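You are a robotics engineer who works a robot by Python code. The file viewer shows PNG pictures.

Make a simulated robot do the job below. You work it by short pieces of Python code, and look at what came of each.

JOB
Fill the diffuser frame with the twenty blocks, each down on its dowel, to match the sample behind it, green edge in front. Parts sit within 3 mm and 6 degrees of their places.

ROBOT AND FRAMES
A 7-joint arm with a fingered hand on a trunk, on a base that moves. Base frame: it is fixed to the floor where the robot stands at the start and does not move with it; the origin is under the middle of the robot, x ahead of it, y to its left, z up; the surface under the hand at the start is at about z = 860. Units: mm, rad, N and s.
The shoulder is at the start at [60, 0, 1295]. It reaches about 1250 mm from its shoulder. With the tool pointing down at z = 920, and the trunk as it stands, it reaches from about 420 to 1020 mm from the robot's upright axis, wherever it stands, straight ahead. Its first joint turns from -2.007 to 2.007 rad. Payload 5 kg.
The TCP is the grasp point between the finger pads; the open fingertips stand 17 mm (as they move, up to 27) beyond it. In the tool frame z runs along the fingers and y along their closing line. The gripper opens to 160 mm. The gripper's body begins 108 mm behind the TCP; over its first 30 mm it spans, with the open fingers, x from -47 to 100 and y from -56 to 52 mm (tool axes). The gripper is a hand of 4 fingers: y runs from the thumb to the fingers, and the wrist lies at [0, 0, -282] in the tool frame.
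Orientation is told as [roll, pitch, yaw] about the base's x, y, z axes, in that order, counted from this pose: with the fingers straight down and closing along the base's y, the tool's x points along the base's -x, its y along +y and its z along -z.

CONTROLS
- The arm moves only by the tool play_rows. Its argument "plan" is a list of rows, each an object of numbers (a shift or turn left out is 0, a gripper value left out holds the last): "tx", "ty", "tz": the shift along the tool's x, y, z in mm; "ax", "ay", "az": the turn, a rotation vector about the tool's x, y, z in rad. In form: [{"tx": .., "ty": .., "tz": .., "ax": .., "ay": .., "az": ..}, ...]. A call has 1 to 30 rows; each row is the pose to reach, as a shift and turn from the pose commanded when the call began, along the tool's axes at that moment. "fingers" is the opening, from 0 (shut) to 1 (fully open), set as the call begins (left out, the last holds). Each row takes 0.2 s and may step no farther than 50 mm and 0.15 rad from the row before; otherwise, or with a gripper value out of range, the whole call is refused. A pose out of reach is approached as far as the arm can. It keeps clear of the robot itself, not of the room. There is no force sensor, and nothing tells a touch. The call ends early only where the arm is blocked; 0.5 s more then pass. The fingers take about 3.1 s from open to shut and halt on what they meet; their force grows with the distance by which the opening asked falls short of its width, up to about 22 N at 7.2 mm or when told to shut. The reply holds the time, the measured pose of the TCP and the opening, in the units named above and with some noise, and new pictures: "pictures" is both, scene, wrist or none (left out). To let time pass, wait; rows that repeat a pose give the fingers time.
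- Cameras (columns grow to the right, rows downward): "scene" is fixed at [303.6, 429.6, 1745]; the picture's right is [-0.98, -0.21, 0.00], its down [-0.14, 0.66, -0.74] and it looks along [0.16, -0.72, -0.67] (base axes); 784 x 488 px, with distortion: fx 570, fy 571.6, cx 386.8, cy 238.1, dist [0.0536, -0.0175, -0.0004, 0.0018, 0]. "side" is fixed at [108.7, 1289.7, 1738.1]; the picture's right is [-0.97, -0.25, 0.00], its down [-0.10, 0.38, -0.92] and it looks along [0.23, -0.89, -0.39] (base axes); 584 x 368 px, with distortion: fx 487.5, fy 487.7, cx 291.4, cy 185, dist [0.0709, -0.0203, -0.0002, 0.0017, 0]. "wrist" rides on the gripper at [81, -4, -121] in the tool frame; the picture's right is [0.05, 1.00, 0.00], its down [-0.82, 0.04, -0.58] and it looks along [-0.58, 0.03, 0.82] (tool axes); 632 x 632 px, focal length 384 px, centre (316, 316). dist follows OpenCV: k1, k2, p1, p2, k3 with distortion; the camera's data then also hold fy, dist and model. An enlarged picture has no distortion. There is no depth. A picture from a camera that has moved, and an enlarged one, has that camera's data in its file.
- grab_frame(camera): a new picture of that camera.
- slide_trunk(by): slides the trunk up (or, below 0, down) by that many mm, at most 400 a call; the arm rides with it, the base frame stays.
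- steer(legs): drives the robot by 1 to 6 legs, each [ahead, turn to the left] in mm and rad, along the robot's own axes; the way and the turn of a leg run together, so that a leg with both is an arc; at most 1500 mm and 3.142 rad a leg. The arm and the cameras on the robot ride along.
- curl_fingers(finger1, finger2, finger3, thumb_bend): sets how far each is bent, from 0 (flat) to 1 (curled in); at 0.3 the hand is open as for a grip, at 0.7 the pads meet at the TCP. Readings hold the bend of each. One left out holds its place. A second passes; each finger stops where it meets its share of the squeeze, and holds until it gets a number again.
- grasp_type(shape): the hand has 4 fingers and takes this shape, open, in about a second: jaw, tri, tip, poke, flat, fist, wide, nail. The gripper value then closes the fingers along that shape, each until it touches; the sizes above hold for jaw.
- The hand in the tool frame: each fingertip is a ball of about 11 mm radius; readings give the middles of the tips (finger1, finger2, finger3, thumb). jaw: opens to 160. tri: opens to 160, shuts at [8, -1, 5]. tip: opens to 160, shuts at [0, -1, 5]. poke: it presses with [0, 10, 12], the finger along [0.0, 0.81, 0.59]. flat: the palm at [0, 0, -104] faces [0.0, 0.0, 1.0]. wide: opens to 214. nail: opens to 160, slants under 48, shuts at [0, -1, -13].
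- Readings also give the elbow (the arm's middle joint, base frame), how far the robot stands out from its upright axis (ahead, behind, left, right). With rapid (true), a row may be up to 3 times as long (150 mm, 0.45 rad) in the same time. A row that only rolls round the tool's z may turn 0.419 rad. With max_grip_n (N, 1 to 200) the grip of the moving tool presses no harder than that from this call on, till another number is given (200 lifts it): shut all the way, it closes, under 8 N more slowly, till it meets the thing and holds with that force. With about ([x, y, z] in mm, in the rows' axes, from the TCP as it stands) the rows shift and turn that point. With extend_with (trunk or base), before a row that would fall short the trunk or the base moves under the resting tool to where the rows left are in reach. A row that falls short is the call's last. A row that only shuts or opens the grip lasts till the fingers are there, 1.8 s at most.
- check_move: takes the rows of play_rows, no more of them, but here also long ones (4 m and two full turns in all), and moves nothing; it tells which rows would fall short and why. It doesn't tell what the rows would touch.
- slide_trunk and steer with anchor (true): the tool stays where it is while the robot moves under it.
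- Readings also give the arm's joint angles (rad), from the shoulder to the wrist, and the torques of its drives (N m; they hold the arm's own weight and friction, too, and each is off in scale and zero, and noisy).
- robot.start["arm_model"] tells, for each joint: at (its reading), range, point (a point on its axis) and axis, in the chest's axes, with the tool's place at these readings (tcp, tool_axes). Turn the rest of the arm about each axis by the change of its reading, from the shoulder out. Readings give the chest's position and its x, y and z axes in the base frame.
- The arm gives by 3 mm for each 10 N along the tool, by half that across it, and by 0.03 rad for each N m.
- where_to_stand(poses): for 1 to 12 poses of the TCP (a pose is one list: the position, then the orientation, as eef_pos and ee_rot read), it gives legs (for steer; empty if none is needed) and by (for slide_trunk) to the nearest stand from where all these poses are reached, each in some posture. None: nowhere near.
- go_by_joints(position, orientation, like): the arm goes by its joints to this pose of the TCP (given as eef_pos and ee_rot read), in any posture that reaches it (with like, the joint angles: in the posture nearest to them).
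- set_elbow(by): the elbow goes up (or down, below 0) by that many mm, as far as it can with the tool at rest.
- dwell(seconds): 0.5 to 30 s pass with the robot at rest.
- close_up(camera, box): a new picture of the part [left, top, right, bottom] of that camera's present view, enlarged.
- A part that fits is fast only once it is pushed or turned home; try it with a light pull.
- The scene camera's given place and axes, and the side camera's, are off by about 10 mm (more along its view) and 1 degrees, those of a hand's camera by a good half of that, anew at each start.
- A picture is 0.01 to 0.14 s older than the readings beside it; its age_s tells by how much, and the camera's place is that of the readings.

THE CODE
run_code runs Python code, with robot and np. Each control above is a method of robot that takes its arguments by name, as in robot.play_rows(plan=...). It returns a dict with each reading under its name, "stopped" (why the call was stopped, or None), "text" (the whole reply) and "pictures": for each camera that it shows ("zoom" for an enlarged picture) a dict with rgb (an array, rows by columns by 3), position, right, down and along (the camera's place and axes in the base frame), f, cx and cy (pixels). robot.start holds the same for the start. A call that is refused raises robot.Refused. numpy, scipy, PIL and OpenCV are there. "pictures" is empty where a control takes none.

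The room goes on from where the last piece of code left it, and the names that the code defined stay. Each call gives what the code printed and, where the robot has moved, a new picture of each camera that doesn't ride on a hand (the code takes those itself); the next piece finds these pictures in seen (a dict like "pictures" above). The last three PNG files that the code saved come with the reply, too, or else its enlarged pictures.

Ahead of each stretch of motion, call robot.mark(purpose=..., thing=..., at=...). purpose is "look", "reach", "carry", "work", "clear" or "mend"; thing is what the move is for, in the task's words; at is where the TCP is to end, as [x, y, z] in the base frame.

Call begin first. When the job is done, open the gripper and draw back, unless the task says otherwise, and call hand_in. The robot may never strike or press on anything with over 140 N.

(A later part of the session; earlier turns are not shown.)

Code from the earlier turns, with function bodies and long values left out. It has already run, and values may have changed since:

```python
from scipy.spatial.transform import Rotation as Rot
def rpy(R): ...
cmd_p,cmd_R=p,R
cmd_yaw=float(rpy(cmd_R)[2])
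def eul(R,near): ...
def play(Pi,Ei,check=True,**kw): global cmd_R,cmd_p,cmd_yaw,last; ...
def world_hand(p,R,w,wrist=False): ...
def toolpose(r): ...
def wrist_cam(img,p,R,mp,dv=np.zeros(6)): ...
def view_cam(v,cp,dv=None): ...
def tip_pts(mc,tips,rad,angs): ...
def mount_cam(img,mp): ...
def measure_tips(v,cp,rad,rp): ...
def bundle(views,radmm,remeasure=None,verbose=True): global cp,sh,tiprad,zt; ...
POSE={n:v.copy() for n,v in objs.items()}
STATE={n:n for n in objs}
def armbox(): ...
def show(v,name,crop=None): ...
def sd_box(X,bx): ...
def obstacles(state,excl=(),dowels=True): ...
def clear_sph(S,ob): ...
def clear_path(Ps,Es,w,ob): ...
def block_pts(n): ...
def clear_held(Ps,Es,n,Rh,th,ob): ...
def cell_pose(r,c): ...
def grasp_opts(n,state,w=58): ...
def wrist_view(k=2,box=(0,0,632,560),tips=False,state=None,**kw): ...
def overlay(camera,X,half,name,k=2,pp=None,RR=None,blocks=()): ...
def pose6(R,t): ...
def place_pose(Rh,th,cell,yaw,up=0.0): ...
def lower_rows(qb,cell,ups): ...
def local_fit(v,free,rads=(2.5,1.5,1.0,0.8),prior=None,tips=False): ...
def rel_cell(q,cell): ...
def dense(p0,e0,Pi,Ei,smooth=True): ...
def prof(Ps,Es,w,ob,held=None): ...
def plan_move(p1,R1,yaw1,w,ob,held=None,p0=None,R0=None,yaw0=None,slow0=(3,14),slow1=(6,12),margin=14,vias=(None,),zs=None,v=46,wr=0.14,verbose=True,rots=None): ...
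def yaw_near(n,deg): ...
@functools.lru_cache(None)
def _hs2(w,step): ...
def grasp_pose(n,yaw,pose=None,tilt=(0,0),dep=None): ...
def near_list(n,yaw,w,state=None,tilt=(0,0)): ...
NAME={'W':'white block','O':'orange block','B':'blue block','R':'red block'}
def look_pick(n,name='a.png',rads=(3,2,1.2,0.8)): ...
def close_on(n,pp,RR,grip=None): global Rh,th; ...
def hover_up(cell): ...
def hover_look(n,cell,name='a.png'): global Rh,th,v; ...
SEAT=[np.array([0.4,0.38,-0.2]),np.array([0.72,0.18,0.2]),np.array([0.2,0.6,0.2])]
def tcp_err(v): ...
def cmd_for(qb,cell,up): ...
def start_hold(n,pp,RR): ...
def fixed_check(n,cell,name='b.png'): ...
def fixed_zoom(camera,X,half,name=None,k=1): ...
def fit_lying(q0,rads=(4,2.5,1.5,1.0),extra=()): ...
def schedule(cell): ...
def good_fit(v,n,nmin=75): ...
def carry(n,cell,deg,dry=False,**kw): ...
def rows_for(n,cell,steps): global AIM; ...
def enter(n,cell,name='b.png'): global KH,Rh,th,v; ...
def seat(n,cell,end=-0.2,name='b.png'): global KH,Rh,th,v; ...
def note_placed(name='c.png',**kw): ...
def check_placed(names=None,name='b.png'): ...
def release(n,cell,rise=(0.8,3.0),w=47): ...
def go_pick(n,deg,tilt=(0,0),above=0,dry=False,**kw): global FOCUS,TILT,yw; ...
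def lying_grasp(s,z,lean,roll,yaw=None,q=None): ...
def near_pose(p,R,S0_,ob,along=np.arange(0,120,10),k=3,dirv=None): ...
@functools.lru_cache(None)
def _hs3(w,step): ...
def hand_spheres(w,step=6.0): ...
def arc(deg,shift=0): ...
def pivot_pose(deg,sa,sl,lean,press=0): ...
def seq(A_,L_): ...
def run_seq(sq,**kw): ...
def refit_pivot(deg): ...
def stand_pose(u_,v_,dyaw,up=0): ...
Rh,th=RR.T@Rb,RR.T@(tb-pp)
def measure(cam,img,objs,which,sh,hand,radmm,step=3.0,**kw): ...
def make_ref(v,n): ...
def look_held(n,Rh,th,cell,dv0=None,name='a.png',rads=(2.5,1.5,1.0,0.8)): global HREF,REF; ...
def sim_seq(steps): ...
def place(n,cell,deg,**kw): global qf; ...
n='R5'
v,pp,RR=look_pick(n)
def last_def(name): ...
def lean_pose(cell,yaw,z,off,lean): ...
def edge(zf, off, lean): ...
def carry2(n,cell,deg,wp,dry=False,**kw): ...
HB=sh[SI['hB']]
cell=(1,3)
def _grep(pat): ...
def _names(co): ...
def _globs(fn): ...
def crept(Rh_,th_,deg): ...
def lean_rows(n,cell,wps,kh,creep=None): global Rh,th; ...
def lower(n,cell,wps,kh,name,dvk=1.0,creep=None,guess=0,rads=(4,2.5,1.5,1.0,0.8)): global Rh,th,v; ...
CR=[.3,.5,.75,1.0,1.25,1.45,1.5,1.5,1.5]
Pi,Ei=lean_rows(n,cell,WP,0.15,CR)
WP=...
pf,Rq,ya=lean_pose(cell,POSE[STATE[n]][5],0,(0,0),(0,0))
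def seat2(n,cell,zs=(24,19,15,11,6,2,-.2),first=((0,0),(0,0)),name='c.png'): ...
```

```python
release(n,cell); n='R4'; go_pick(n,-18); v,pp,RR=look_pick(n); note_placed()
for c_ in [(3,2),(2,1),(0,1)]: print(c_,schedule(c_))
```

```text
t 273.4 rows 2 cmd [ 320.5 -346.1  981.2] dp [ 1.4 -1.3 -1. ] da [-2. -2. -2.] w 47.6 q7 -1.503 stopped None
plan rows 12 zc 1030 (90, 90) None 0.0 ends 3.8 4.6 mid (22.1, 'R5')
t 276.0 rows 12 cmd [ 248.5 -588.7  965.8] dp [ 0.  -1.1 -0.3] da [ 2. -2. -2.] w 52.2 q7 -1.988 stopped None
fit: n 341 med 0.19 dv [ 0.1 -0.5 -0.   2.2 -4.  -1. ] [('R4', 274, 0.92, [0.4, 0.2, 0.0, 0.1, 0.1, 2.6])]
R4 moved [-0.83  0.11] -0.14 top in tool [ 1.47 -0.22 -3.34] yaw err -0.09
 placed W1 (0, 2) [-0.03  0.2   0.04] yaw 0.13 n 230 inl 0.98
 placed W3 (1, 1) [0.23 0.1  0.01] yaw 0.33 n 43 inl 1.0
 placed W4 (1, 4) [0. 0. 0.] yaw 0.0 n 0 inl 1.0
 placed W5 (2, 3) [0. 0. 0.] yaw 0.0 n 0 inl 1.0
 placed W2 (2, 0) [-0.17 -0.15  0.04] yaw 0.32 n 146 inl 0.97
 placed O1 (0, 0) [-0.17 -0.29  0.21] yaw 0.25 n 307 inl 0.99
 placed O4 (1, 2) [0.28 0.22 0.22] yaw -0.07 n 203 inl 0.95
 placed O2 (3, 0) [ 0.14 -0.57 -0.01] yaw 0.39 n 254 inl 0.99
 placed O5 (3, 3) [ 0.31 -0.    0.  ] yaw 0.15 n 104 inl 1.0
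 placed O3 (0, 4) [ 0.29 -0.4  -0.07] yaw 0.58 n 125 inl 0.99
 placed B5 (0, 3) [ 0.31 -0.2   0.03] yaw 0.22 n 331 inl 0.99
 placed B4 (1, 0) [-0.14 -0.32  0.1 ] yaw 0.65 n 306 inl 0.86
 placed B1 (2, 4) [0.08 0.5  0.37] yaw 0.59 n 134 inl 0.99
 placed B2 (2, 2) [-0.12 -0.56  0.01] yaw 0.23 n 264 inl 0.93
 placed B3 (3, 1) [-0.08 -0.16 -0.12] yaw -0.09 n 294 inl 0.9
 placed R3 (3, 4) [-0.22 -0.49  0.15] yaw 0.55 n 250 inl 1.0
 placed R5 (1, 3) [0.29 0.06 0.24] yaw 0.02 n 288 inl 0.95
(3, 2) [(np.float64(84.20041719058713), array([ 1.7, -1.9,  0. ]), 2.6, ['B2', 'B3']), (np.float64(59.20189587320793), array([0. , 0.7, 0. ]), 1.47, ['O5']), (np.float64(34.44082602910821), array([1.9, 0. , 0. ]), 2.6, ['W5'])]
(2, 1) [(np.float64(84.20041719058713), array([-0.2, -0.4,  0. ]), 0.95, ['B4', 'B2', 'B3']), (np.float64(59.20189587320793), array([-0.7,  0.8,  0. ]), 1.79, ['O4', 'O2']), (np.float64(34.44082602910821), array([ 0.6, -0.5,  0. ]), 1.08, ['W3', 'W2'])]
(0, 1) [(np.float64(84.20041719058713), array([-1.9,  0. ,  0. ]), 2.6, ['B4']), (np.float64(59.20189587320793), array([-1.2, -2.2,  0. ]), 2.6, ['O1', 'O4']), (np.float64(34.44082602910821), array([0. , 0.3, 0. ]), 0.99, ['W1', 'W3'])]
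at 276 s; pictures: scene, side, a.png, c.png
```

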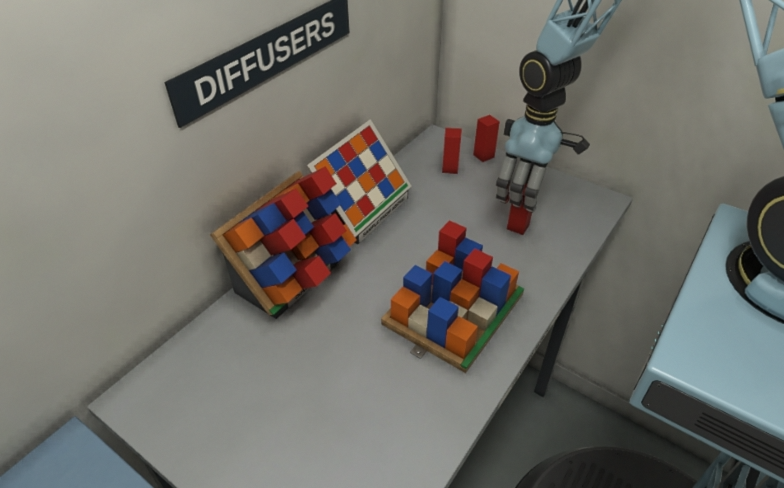

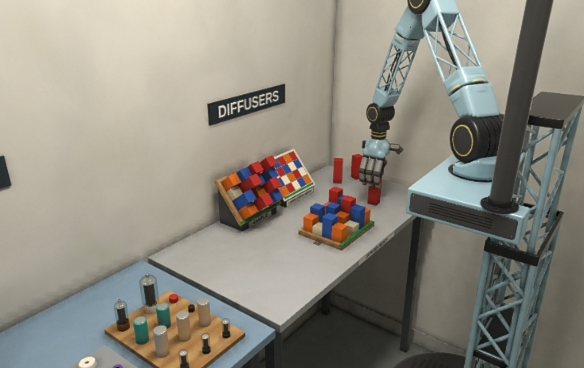

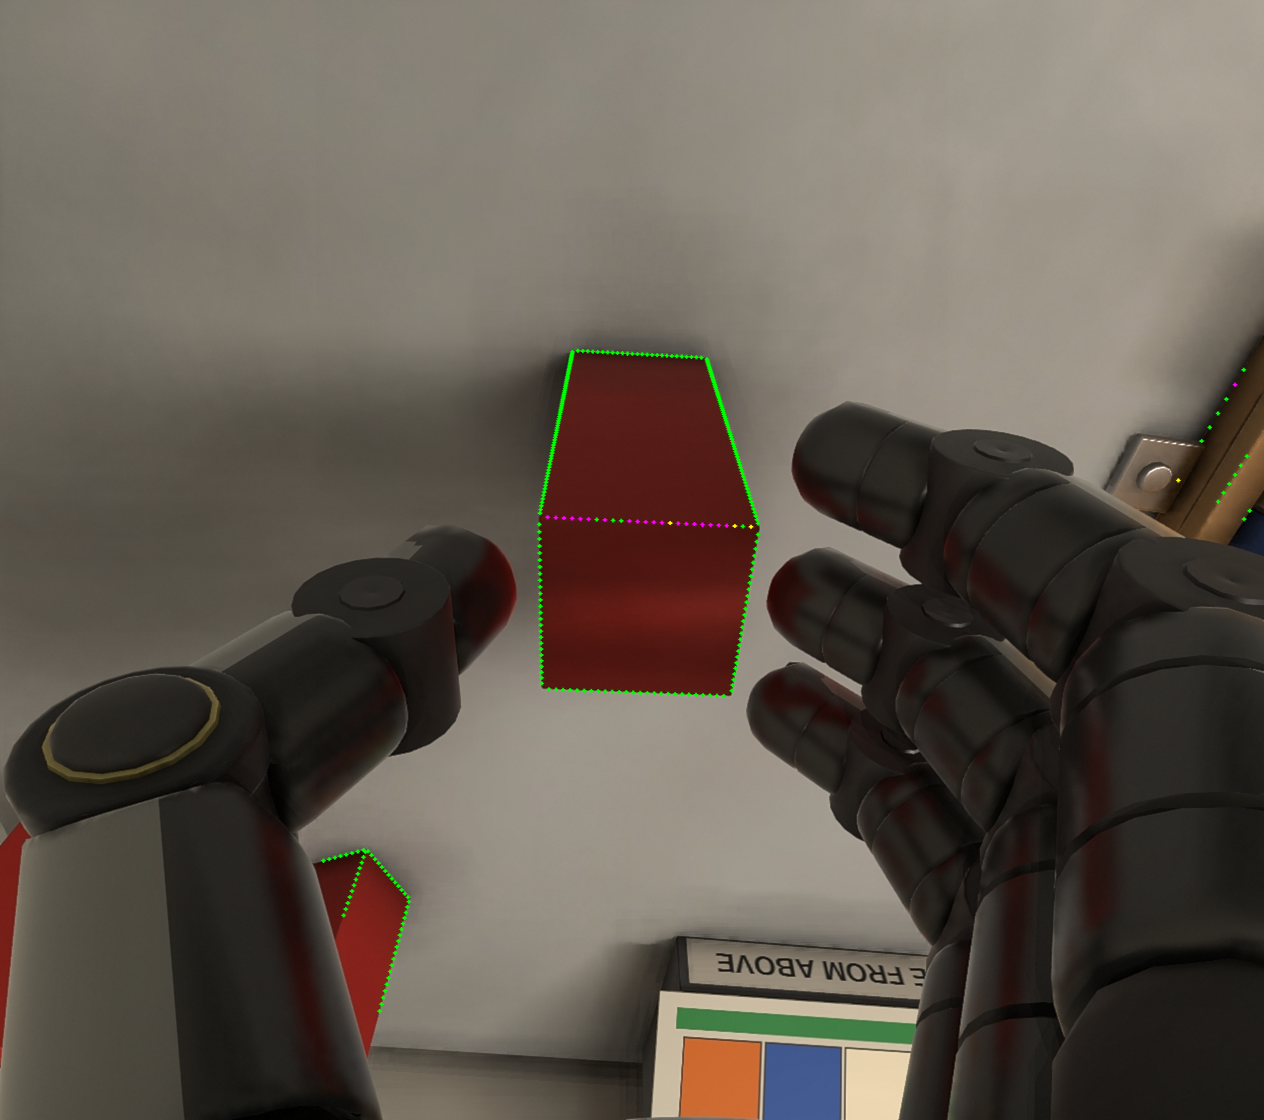

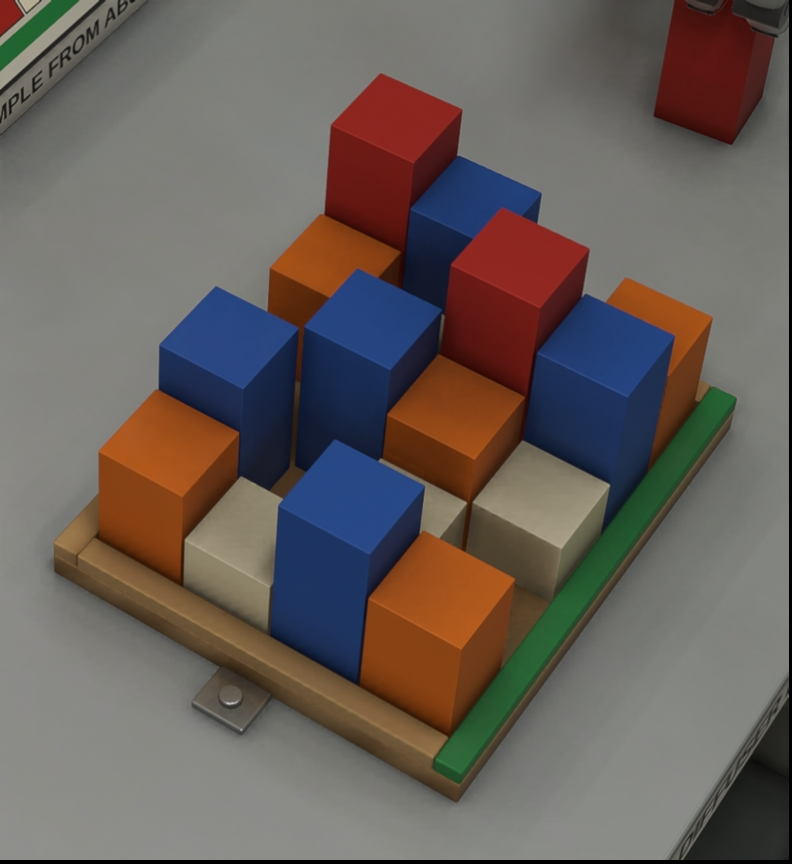

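```python
cell=(3,2)
close_on(n,pp,RR); carry(n,cell,-22); hover_look(n,cell); qf=fixed_check(n,cell,None)
assert np.linalg.norm((qf-POSE[STATE[n]])[:3])<1.2
enter(n,cell,'b.png')
WP=[(74,(1.6,-.5),(0,-.4)),(68,(1.4,1.1),(0,-.8)),(63,(1.3,1.5),(0,-.9)),(57,(1.3,1.3),(0,-.7)),(48,(1.1,.4),(0,-.2)),(38,(.7,0),(0,0)),(28,(.3,0),(0,0)),(20,(0,0),(0,0))]+[(z_,(0,0),(0,0)) for z_ in (15,11,6,2,-.2)]
lower(n,cell,WP,0.4,'c.png',rads=(2.5,1.5,1.0,0.8)); SEAT.append(tcp_err(v))
```

```text
t 277.1 rows 3 cmd [ 247.1 -588.2  966.1] dp [ 0.9 -0.7 -0.8] da [ 2.  2. -1.] w 37.1 q7 -1.981 stopped None
[[30.3, 28.3, 6.5], [-0.2, 30.9, 6.0], [-29.8, 27.3, 5.6], [-0.6, -28.4, 2.8]]
schedule [(84, [1.7, -1.9], 2.6, ['B2', 'B3']), (59, [0.0, 0.7], 1.47, ['O5']), (34, [1.9, 0.0], 2.6, ['W5'])]
hand clearance at the seat (2.4, 'B3', 0)
plan rows 15 zc 1107 (90, 90) None 0.0 ends 119.0 8.2 mid (19.5, 'R3')
t 280.6 rows 15 cmd [ 413.2 -342.6 1070. ] dp [ 1.2 -0.2 -0.1] da [4. 1. 6.] w 32.3 q7 -1.361 stopped None
[[30.1, 26.5, 6.4], [-0.4, 29.8, 6.4], [-30.7, 25.7, 5.7], [0.8, -30.1, 4.0]]
fit: n 926 med 0.33 dv [ 0.3 -0.2 -0.2  2.3 -0.5  4.8] [('R4', 213, 0.99, [0.1, 0.1, 0.2, 1.0, 1.1, 2.1])]
R4 rel cell (3, 2) [ 1.82 -1.74 91.54] [-0.3   0.34  0.33] | in hand [ -0.42  -0.11 106.15] moved [-0.42 -0.3   0.27] [ 0.43  0.32 -0.05]
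 fixed cams: [ 1.93 -1.6  91.3 ] [-0.37  0.43  0.52] n 469 inl 1.0
t 281.9 rows 4 cmd [ 412.1 -342.7 1057.3] dp [1.4 0.  1.4] da [3. 1. 0.] w 32.2 q7 -1.353 stopped None
fit: n 914 med 0.34 dv [ 0.3 -0.3 -0.1  0.7 -0.5 -1. ] [('R4', 212, 0.98, [0.1, 0.1, 0.2, 0.9, 1.0, 2.0])]
R4 rel cell (3, 2) [ 1.41 -2.99 79.18] [-0.61  0.17 -0.3 ] | in hand [ -0.05  -0.92 105.98] moved [ 0.37 -0.82 -0.17] [0.6  0.19 0.1 ]
tcp err [ 0.45 -0.18 -0.07]
t 285.0 rows 13 cmd [ 411.2 -340.5  977.8] dp [-0.2  0.2  0. ] da [4. 3. 5.] w 33.1 q7 -1.328 stopped None
[[30.4, 26.2, 5.9], [-0.4, 29.8, 6.4], [-30.7, 25.7, 5.7], [0.8, -30.1, 4.0]]
fit: n 582 med 0.45 dv [ 0.3 -0.3  0.9  1.2  1.3  3.2] [('R4', 99, 1.0, [0.5, 0.5, 0.2, 4.8, 3.9, 2.8])]
R4 rel cell (3, 2) [-0.92 -0.54  0.89] [0.15 0.16 0.22] | in hand [  0.26  -1.3  105.74] moved [ 0.31 -0.38 -0.25] [-0.13  0.06 -0.  ]
tcp err [ 0.05 -0.08  0.93]
at 285 s; pictures: scene, side, a.png, b.png, c.png
```

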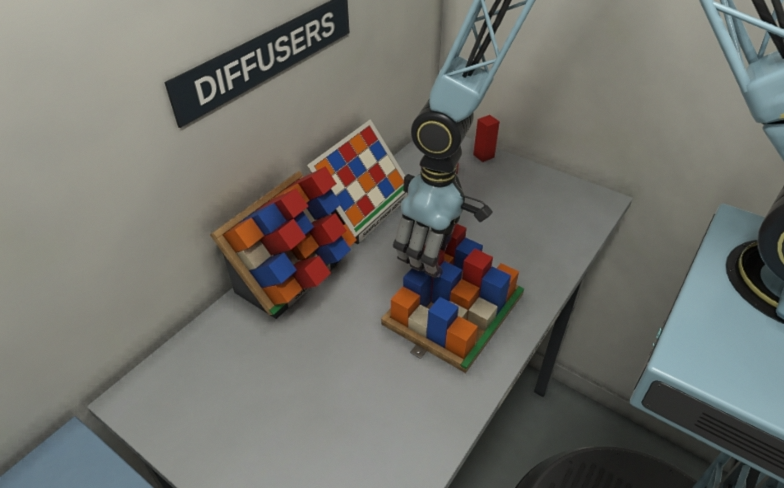

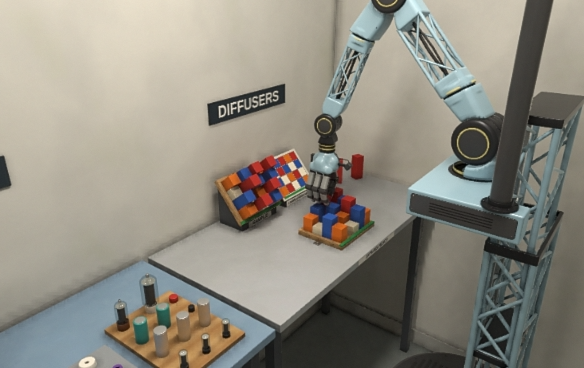

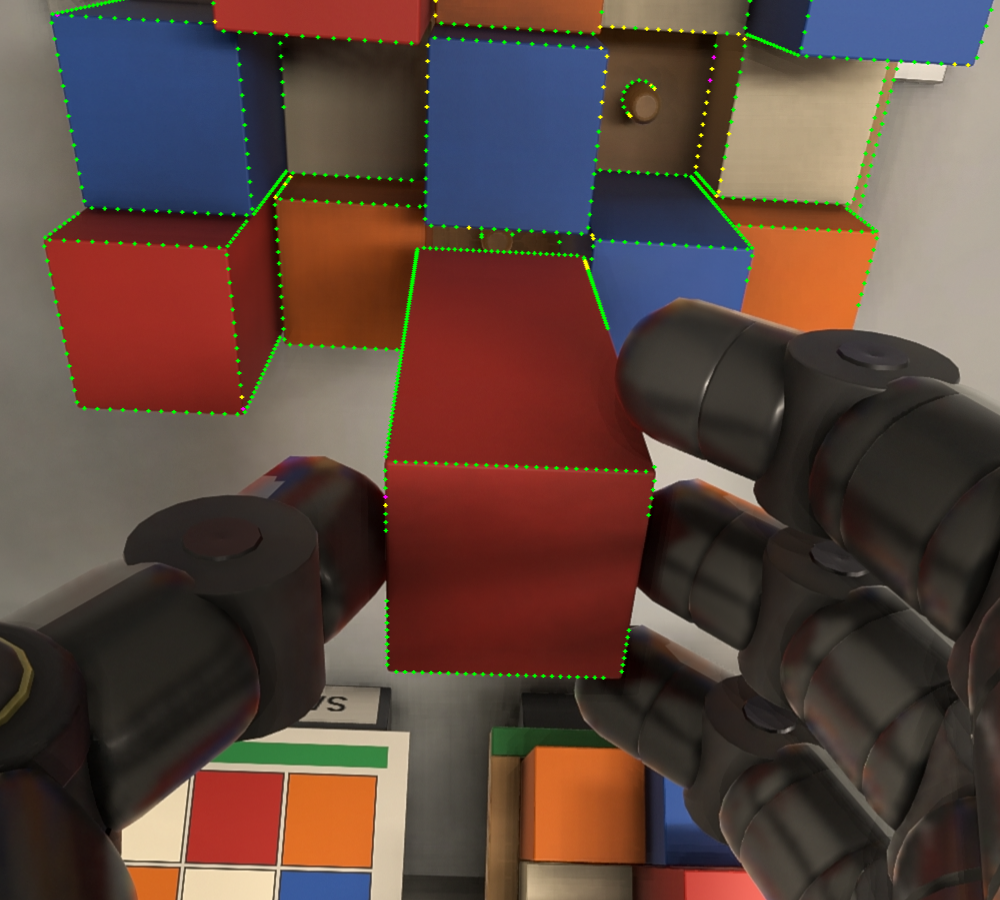

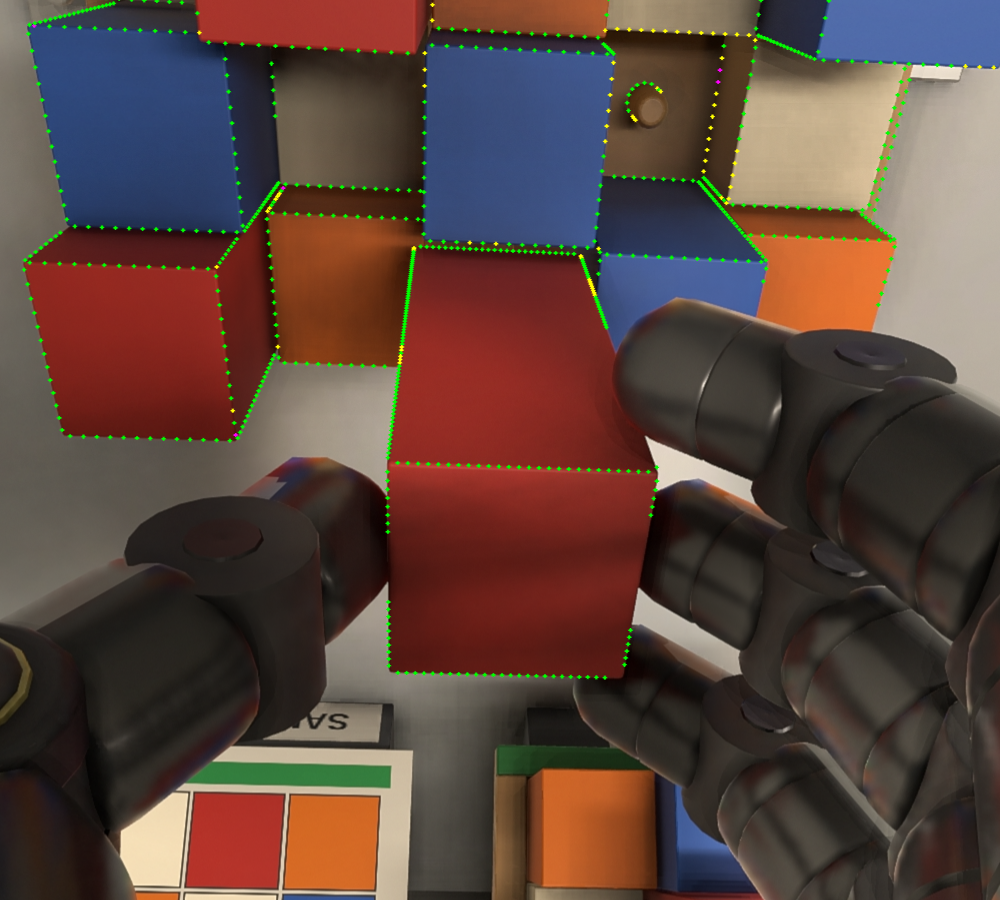

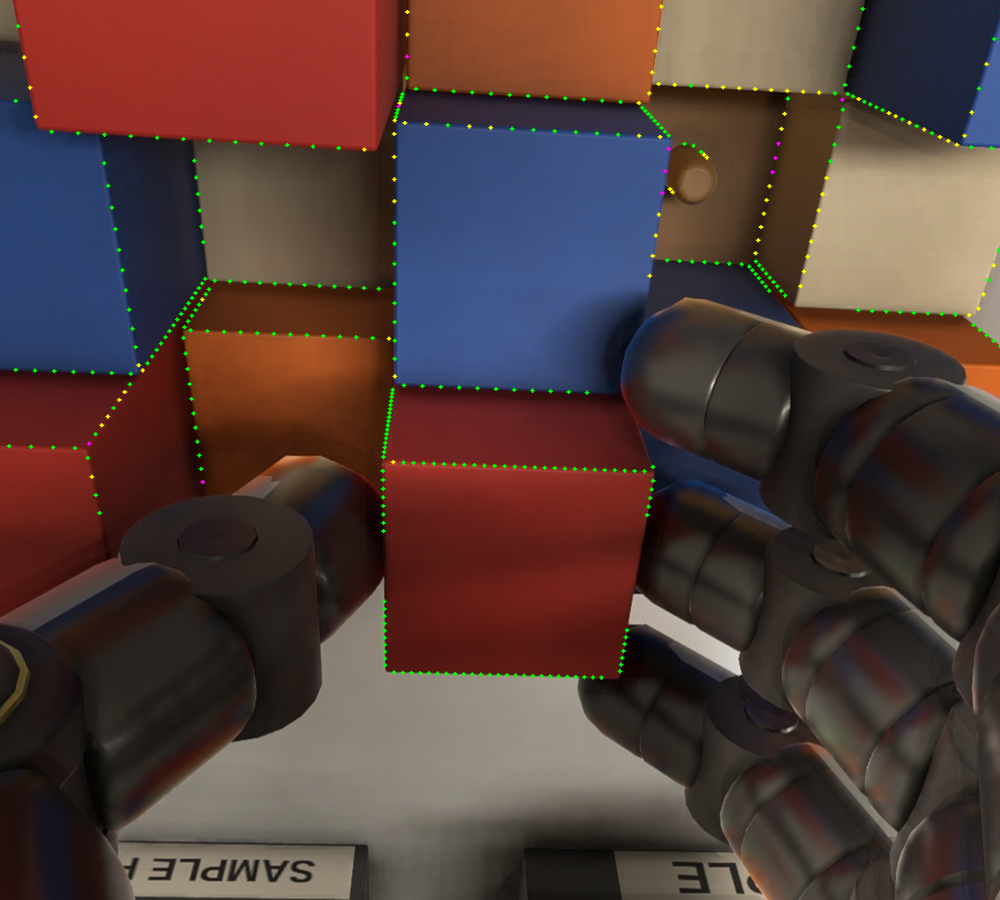

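```python
release(n,cell); n='R1'; go_pick(n,6); v,pp,RR=look_pick(n); note_placed()
for c_ in [(2,1),(0,1)]: print(c_,schedule(c_))
```

```text
t 286.8 rows 2 cmd [ 411.2 -340.5  980.8] dp [0.6 0.4 1.2] da [1. 2. 3.] w 47.5 q7 -1.33 stopped None
plan rows 15 zc 1018 (90, 90) None 0.0 ends 2.8 4.7 mid (12.5, 'R4')
t 290.0 rows 15 cmd [ 433.7 -776.2  965.8] dp [-0.1 -0.9  0.4] da [3. 0. 1.] w 51.0 q7 -2.302 stopped None
fit: n 378 med 0.22 dv [ 0.9  0.3  0.3  1.5  0.7 -1.5] [('R1', 274, 0.99, [0.1, 0.1, 0.0, 0.1, 0.1, 2.7])]
R1 moved [ 0.08 -0.3 ] -0.03 top in tool [ 0.4  -0.88 -2.95] yaw err 0.05
 placed W1 (0, 2) [-0.03  0.2   0.04] yaw 0.13 n 230 inl 0.98
 placed W3 (1, 1) [0.23 0.1  0.01] yaw 0.34 n 43 inl 1.0
 placed W4 (1, 4) [0. 0. 0.] yaw 0.0 n 0 inl 1.0
 placed W5 (2, 3) [0. 0. 0.] yaw 0.0 n 0 inl 1.0
 placed W2 (2, 0) [-0.16 -0.15  0.04] yaw 0.32 n 146 inl 0.97
 placed O1 (0, 0) [-0.17 -0.28  0.22] yaw 0.26 n 307 inl 0.99
 placed O4 (1, 2) [0.28 0.23 0.22] yaw -0.04 n 204 inl 0.94
 placed O2 (3, 0) [ 0.14 -0.57 -0.02] yaw 0.39 n 254 inl 0.99
 placed O5 (3, 3) [0.24 0.03 0.19] yaw 0.36 n 28 inl 1.0
 placed O3 (0, 4) [ 0.28 -0.38 -0.04] yaw 0.58 n 125 inl 0.99
 placed B5 (0, 3) [ 0.31 -0.2   0.03] yaw 0.22 n 330 inl 0.99
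 placed B4 (1, 0) [-0.14 -0.32  0.1 ] yaw 0.65 n 306 inl 0.86
 placed B1 (2, 4) [0.07 0.51 0.38] yaw 0.57 n 134 inl 0.99
 placed B2 (2, 2) [-0.1  -0.44  0.1 ] yaw 0.37 n 264 inl 0.95
 placed B3 (3, 1) [-0.11 -0.18 -0.06] yaw -0.09 n 294 inl 0.9
 placed R3 (3, 4) [-0.23 -0.48  0.16] yaw 0.59 n 234 inl 1.0
 placed R5 (1, 3) [0.28 0.1  0.27] yaw -0.01 n 276 inl 0.99
 placed R4 (3, 2) [-0.19 -0.1   0.19] yaw 0.74 n 243 inl 0.91
(2, 1) [(np.float64(108.8838062055626), array([0. , 1.6, 0. ]), 2.6, ['R4']), (np.float64(84.20041719058713), array([-0.1,  0. ,  0. ]), 0.84, ['B4', 'B2', 'B3']), (np.float64(59.20189587320793), array([-0.7,  0.8,  0. ]), 1.8, ['O4', 'O2']), (np.float64(34.44082602910821), array([ 0.6, -0.5,  0. ]), 1.08, ['W3', 'W2'])]
(0, 1) [(np.float64(84.20041719058713), array([-1.9,  0. ,  0. ]), 2.6, ['B4']), (np.float64(59.20189587320793), array([-1.2, -2.2,  0. ]), 2.6, ['O1', 'O4']), (np.float64(34.44082602910821), array([0. , 0.3, 0. ]), 0.99, ['W1', 'W3'])]
at 290 s; pictures: scene, side, a.png, c.png
```

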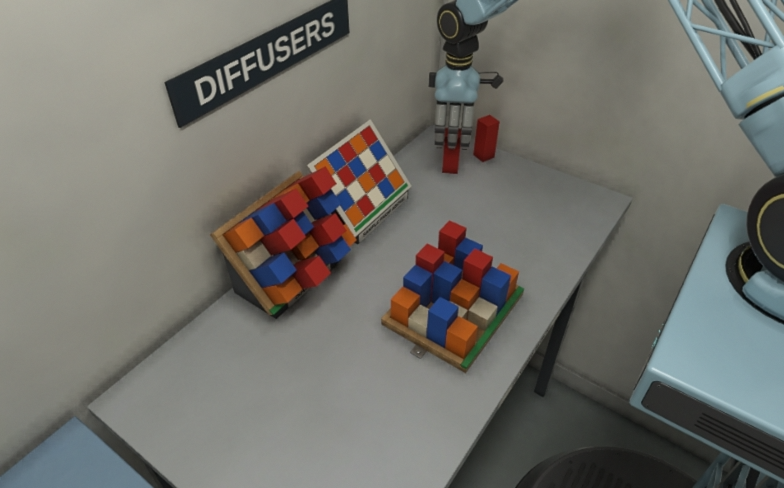

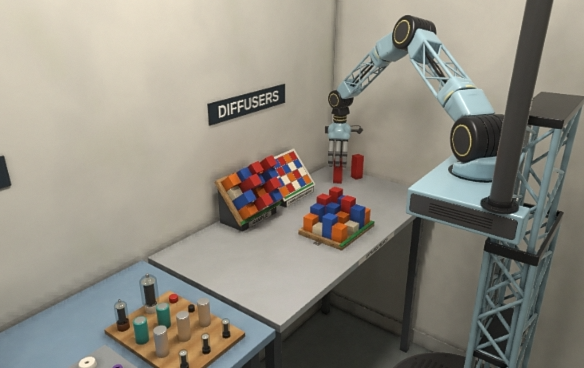

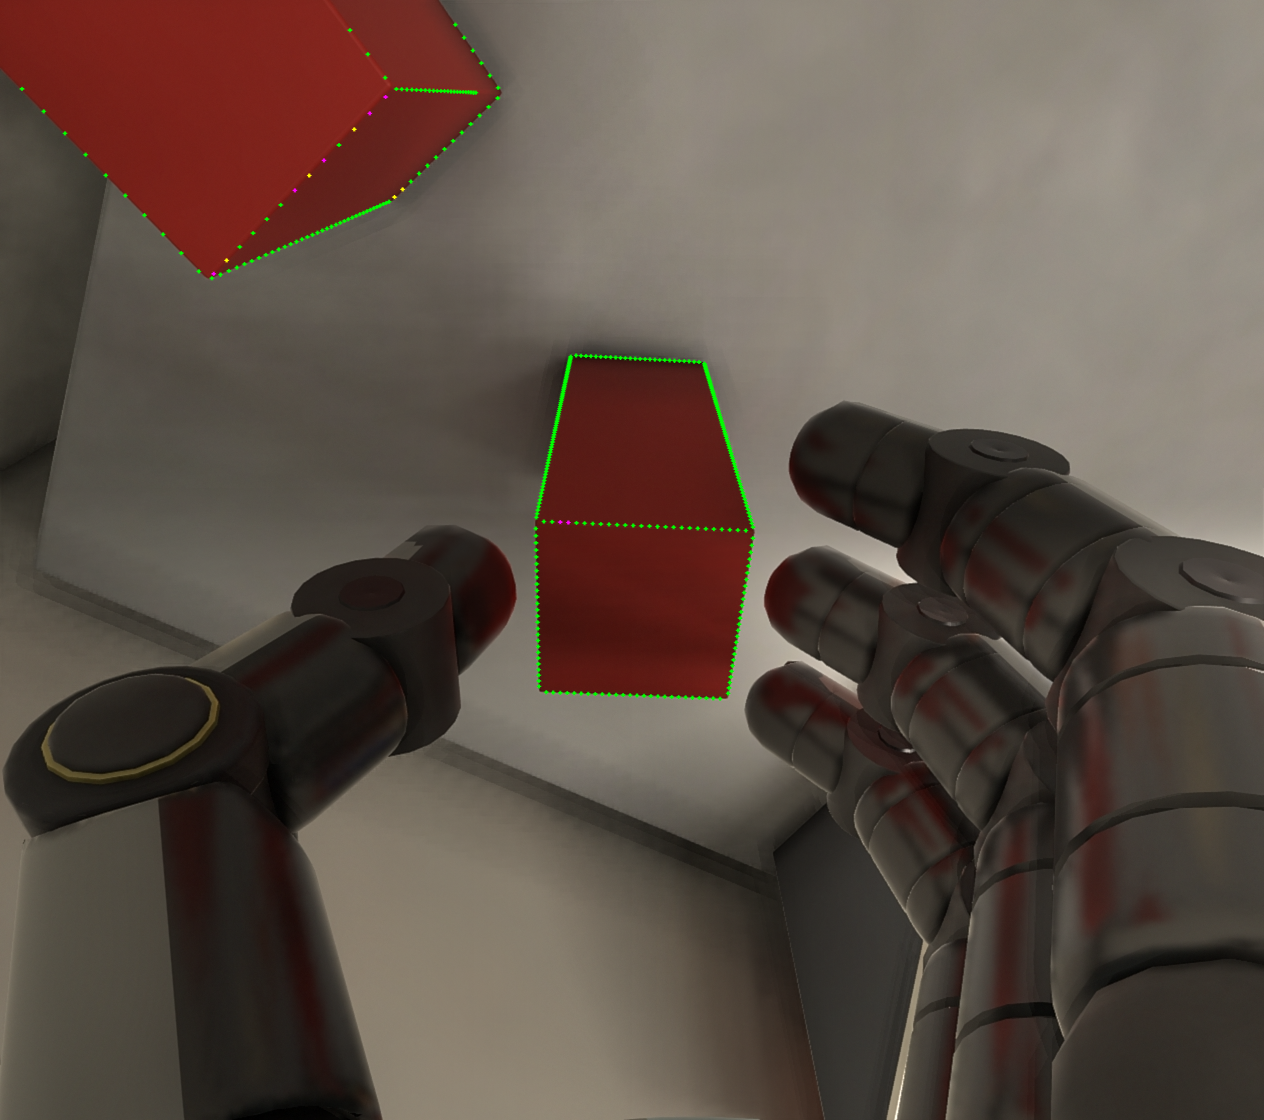

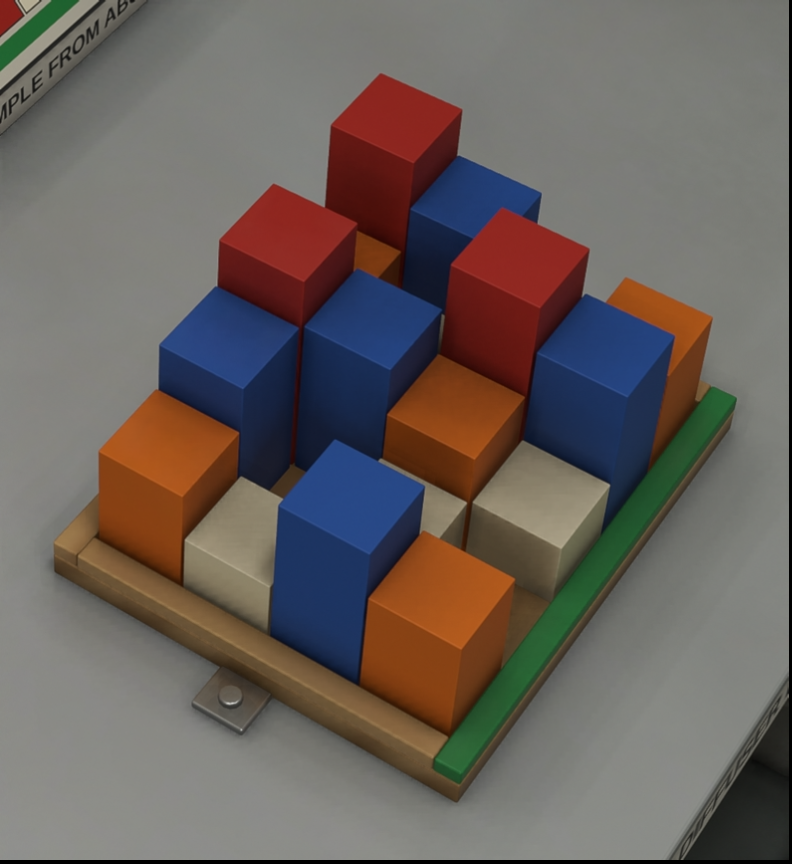

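```python
cell=(2,1)
close_on(n,pp,RR); carry2(n,cell,-22,edge(HB+7.5,(-4,4),(0,-6))); hover_look(n,cell); qf=fixed_check(n,cell,'b.png')
WP=[edge(HB+4,(-2.8,3.2),(0,-6)),edge(HB+1,(-2,2.8),(0,-6)),edge(HB-1.6,(-2,2),(0,-6)),edge(HB-2.8,(-1.8,-1.2),(0,-6)),edge(HB-5.5,(-1.5,-1.3),(0,-4.5)),edge(HB-9,(-.8,-.6),(0,-2)),edge(HB-13,(-.1,.3),(0,0))]
Pi,Ei=lean_rows(n,cell,WP,0.15); print(cmd_p.round(1),np.degrees(eul(cmd_R,cmd_yaw)).round(2)); print(np.c_[Pi,np.degrees(Ei)].round(1))
```

```text
t 291.1 rows 3 cmd [ 433.4 -776.8  965.7] dp [ 0.4 -0.4  0.1] da [ 5.  1. -2.] w 36.1 q7 -2.302 stopped None
[[29.6, 25.8, 4.5], [0.1, 29.2, 6.2], [-29.4, 25.1, 4.7], [-0.1, -30.4, 2.5]]
hand clearance at the seat (2.4, 'B4', 0)
plan rows 20 zc 1120 (90, 90) None 0.0 ends 46.4 6.9 mid (25.9, 'R4')
t 295.6 rows 20 cmd [ 384.  -291.8 1070.8] dp [-0.7 -0.3 -0.6] da [ 2. -2.  5.] w 33.6 q7 -1.384 stopped None
[[30.6, 25.5, 6.9], [0.1, 29.2, 6.2], [-29.7, 24.5, 6.2], [0.1, -31.1, 3.2]]
fit: n 1100 med 0.31 dv [-0.5 -0.4 -1.2  0.1 -0.1  2.7] [('R1', 225, 0.92, [0.1, 0.1, 0.2, 1.0, 1.0, 2.3])]
R1 rel cell (2, 1) [-5.   2.5 92.6] [ 6.1  -0.16  0.38] | in hand [  0.17  -0.49 105.56] moved [ 0.17 -0.69 -0.32] [-0.09 -0.15 -0.23]
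 fixed cams: [-5.45  2.65 92.42] [6.18 0.08 0.36] n 467 inl 0.98
[ 384.  -291.8 1070.8] [  6.34  -0.   -22.64]
[[ 385.7 -292.3 1067.3    6.2    0.2  -22.9]
 [ 386.3 -292.9 1064.3    6.2    0.2  -22.9]
 [ 386.  -293.7 1061.7    6.2    0.2  -22.9]
 [ 384.9 -296.7 1060.5    6.2    0.2  -22.9]
 [ 386.2 -294.3 1057.5    4.7    0.2  -22.9]
 [ 388.9 -289.7 1053.4    2.2    0.2  -22.9]
 [ 391.4 -285.7 1048.8    0.2    0.2  -22.9]]
at 296 s; pictures: scene, side, a.png, b.png
```

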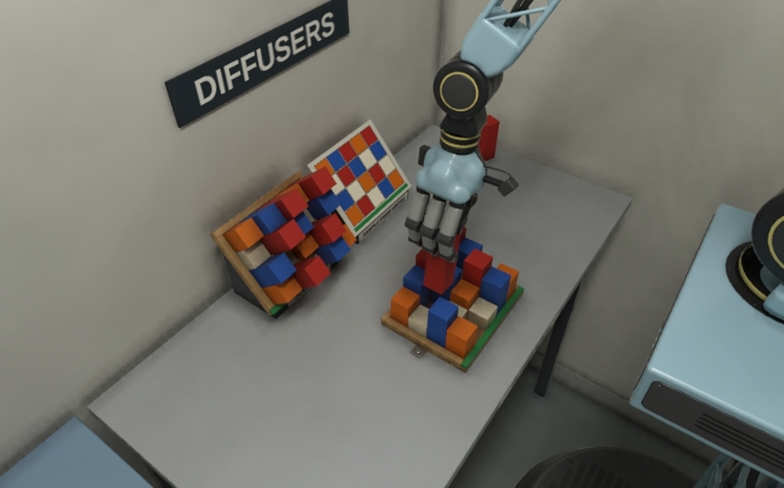

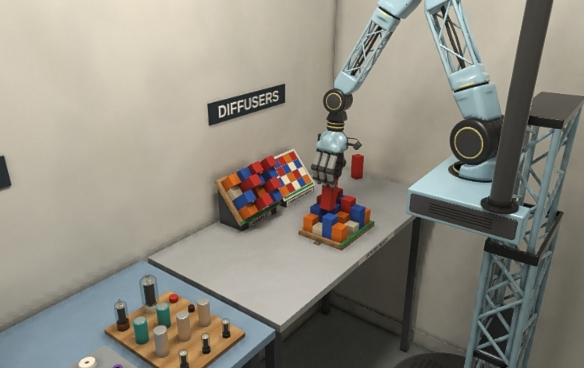

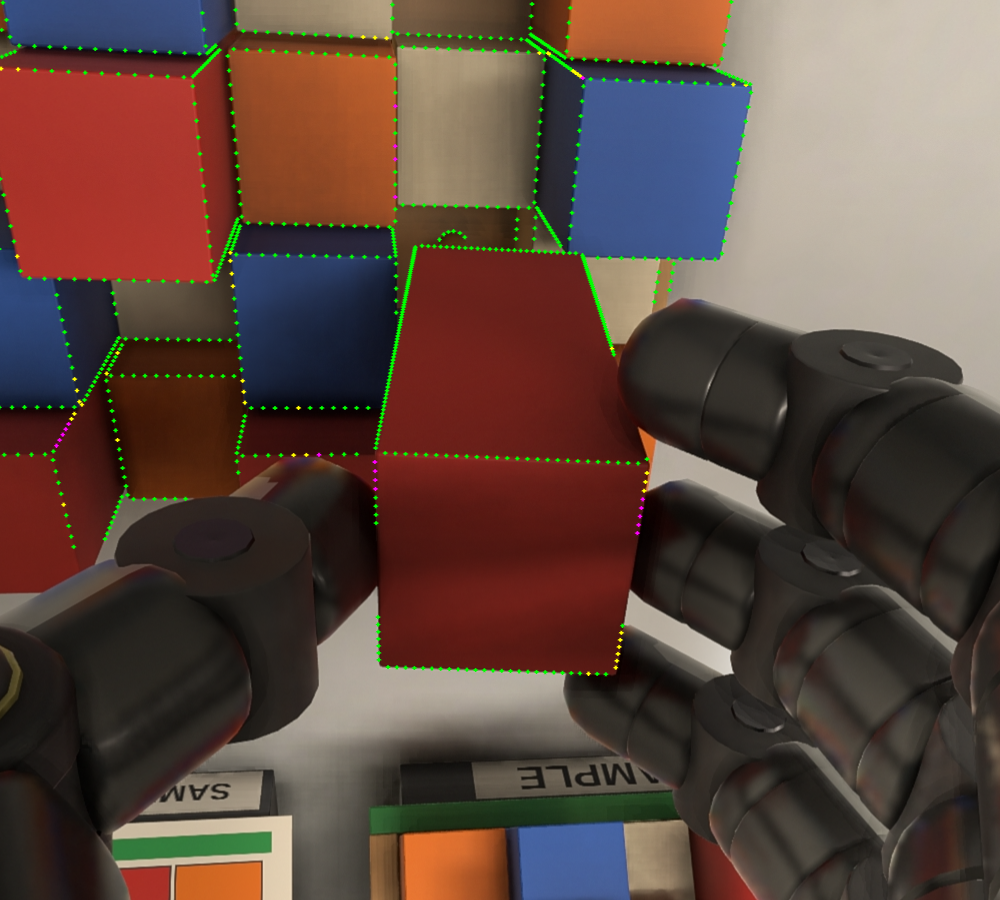

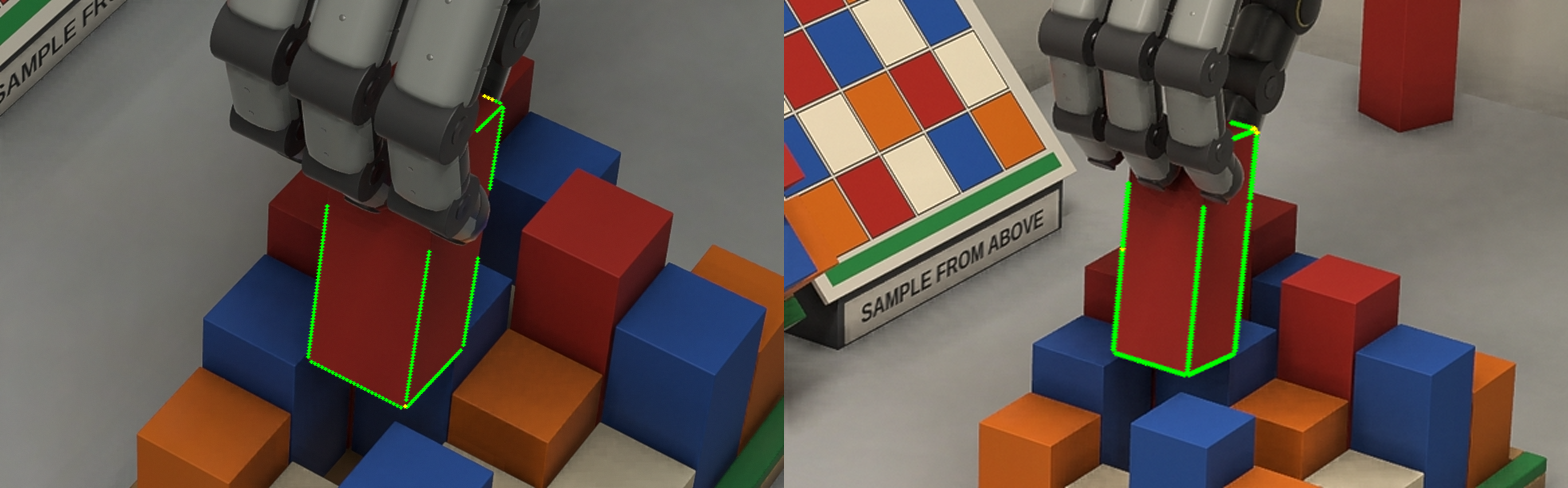

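```python
lower(n,cell,WP,0.3,'a.png',dvk=0.5); qf=fixed_check(n,cell,'b.png')
```

```text
t 297.5 rows 7 cmd [ 391.5 -285.6 1049. ] dp [-0.1 -0.8 -0.1] da [-1. -1.  2.] w 33.3 q7 -1.199 stopped None
[[30.6, 25.5, 6.9], [0.1, 29.2, 6.2], [-29.7, 24.5, 6.2], [0.1, -31.1, 3.2]]
fit: n 1013 med 0.27 dv [ 0.8  0.7 -0.5 -2.2 -0.1 -0.3] [('R1', 213, 1.0, [0.1, 0.1, 0.2, 1.0, 1.0, 2.1])]
R1 rel cell (2, 1) [ 0.65 -0.01 70.27] [-0.29 -0.15 -0.08] | in hand [  0.    -1.18 106.19] moved [-0.17 -0.69  0.63] [ 0.17 -0.1  -0.01]
tcp err [ 0.81  0.26 -0.48]
 fixed cams: [ 0.49  0.39 70.19] [-0.13 -0.08 -0.17] n 410 inl 0.99
at 297 s; pictures: scene, side, a.png, b.png
```

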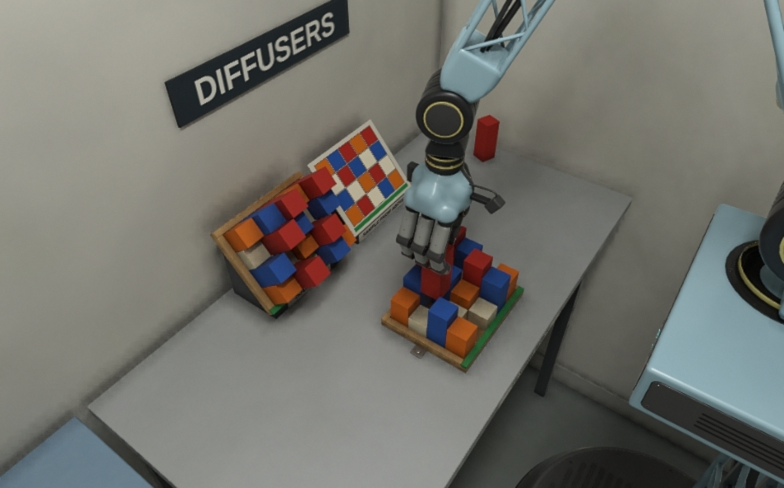

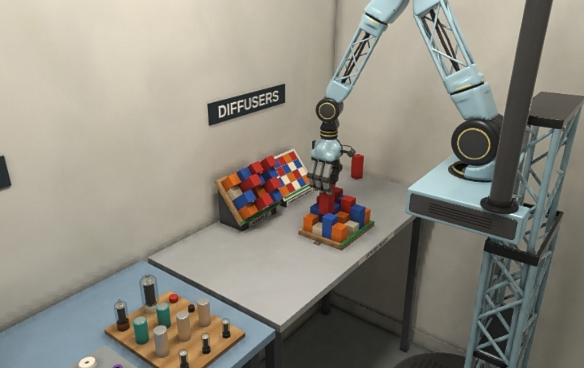

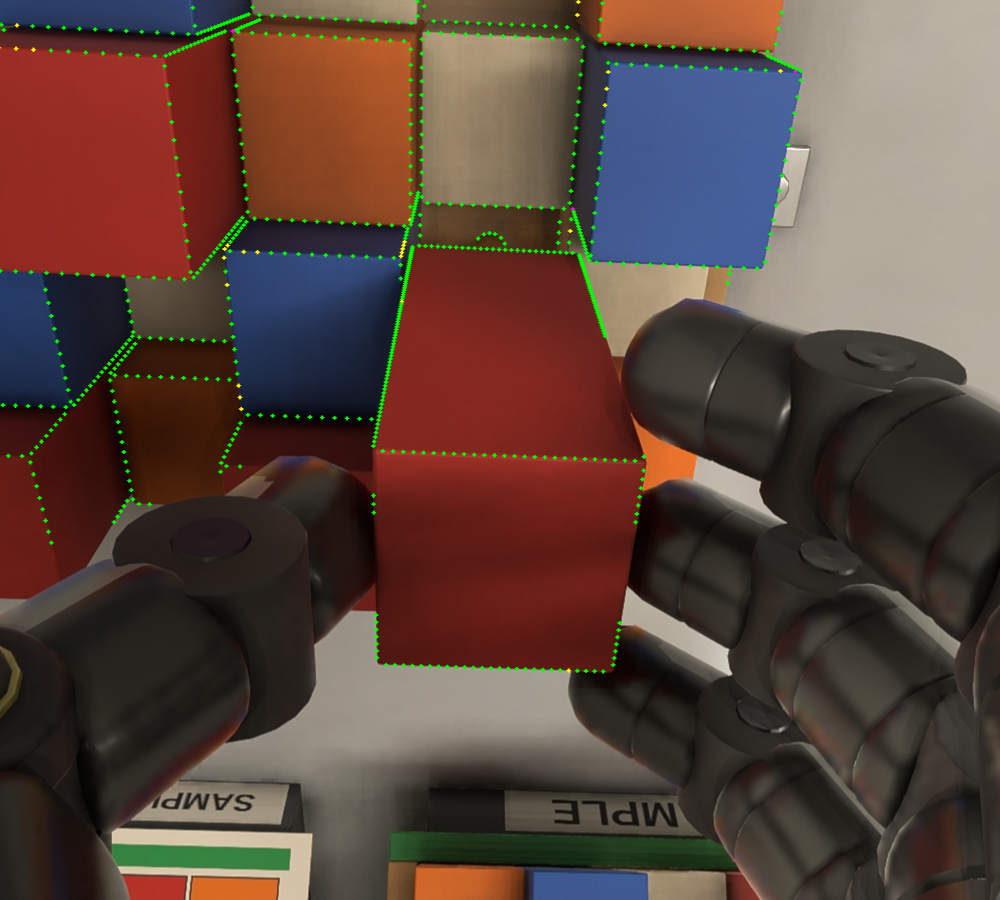

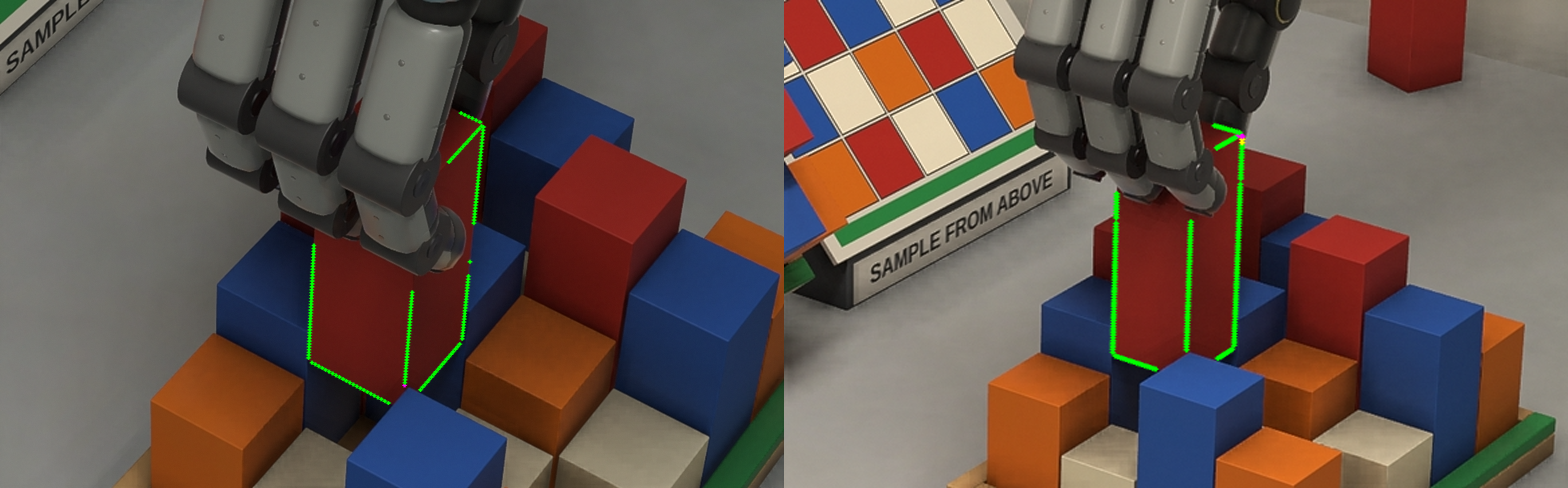

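```python
WP=[(66.5,(.1,.7),(0,0)),(62.5,(-.1,1.0),(0,0)),(57,(-.1,.9),(0,0)),(51,(.3,0),(-.3,.3)),(45,(.9,-1.0),(-.6,.6)),(39,(1.0,-1.2),(-.6,.6)),(34,(1.0,-1.1),(-.6,.6)),(29.5,(.7,-.8),(-.4,.4))]
lower(n,cell,WP,0.3,'a.png',dvk=0.7); qf=fixed_check(n,cell,'b.png')
```

```text
t 299.5 rows 8 cmd [ 391.2 -285.8 1007.7] dp [ 0.5 -0.1 -1. ] da [-2. -9. -2.] w 33.3 q7 -1.155 stopped None
[[30.6, 25.5, 6.9], [0.1, 29.2, 6.2], [-29.7, 24.5, 6.2], [0.1, -31.1, 3.2]]
fit: n 877 med 0.33 dv [-0.1  0.6 -0.6 -3.6 -5.6 -1.1] [('R1', 175, 0.98, [0.2, 0.1, 0.1, 1.1, 1.7, 2.3])]
R1 rel cell (2, 1) [ 0.72 -0.79 28.79] [-0.4  -0.08 -0.1 ] | in hand [  1.16  -1.19 106.23] moved [ 1.16 -0.    0.04] [-0.01  0.67  0.05]
tcp err [ 1.05 -0.11 -0.64]
 fixed cams: [ 0.99 -1.02 29.14] [-0.7  -0.36 -0.35] n 235 inl 0.96
at 299 s; pictures: scene, side, a.png, b.png
```

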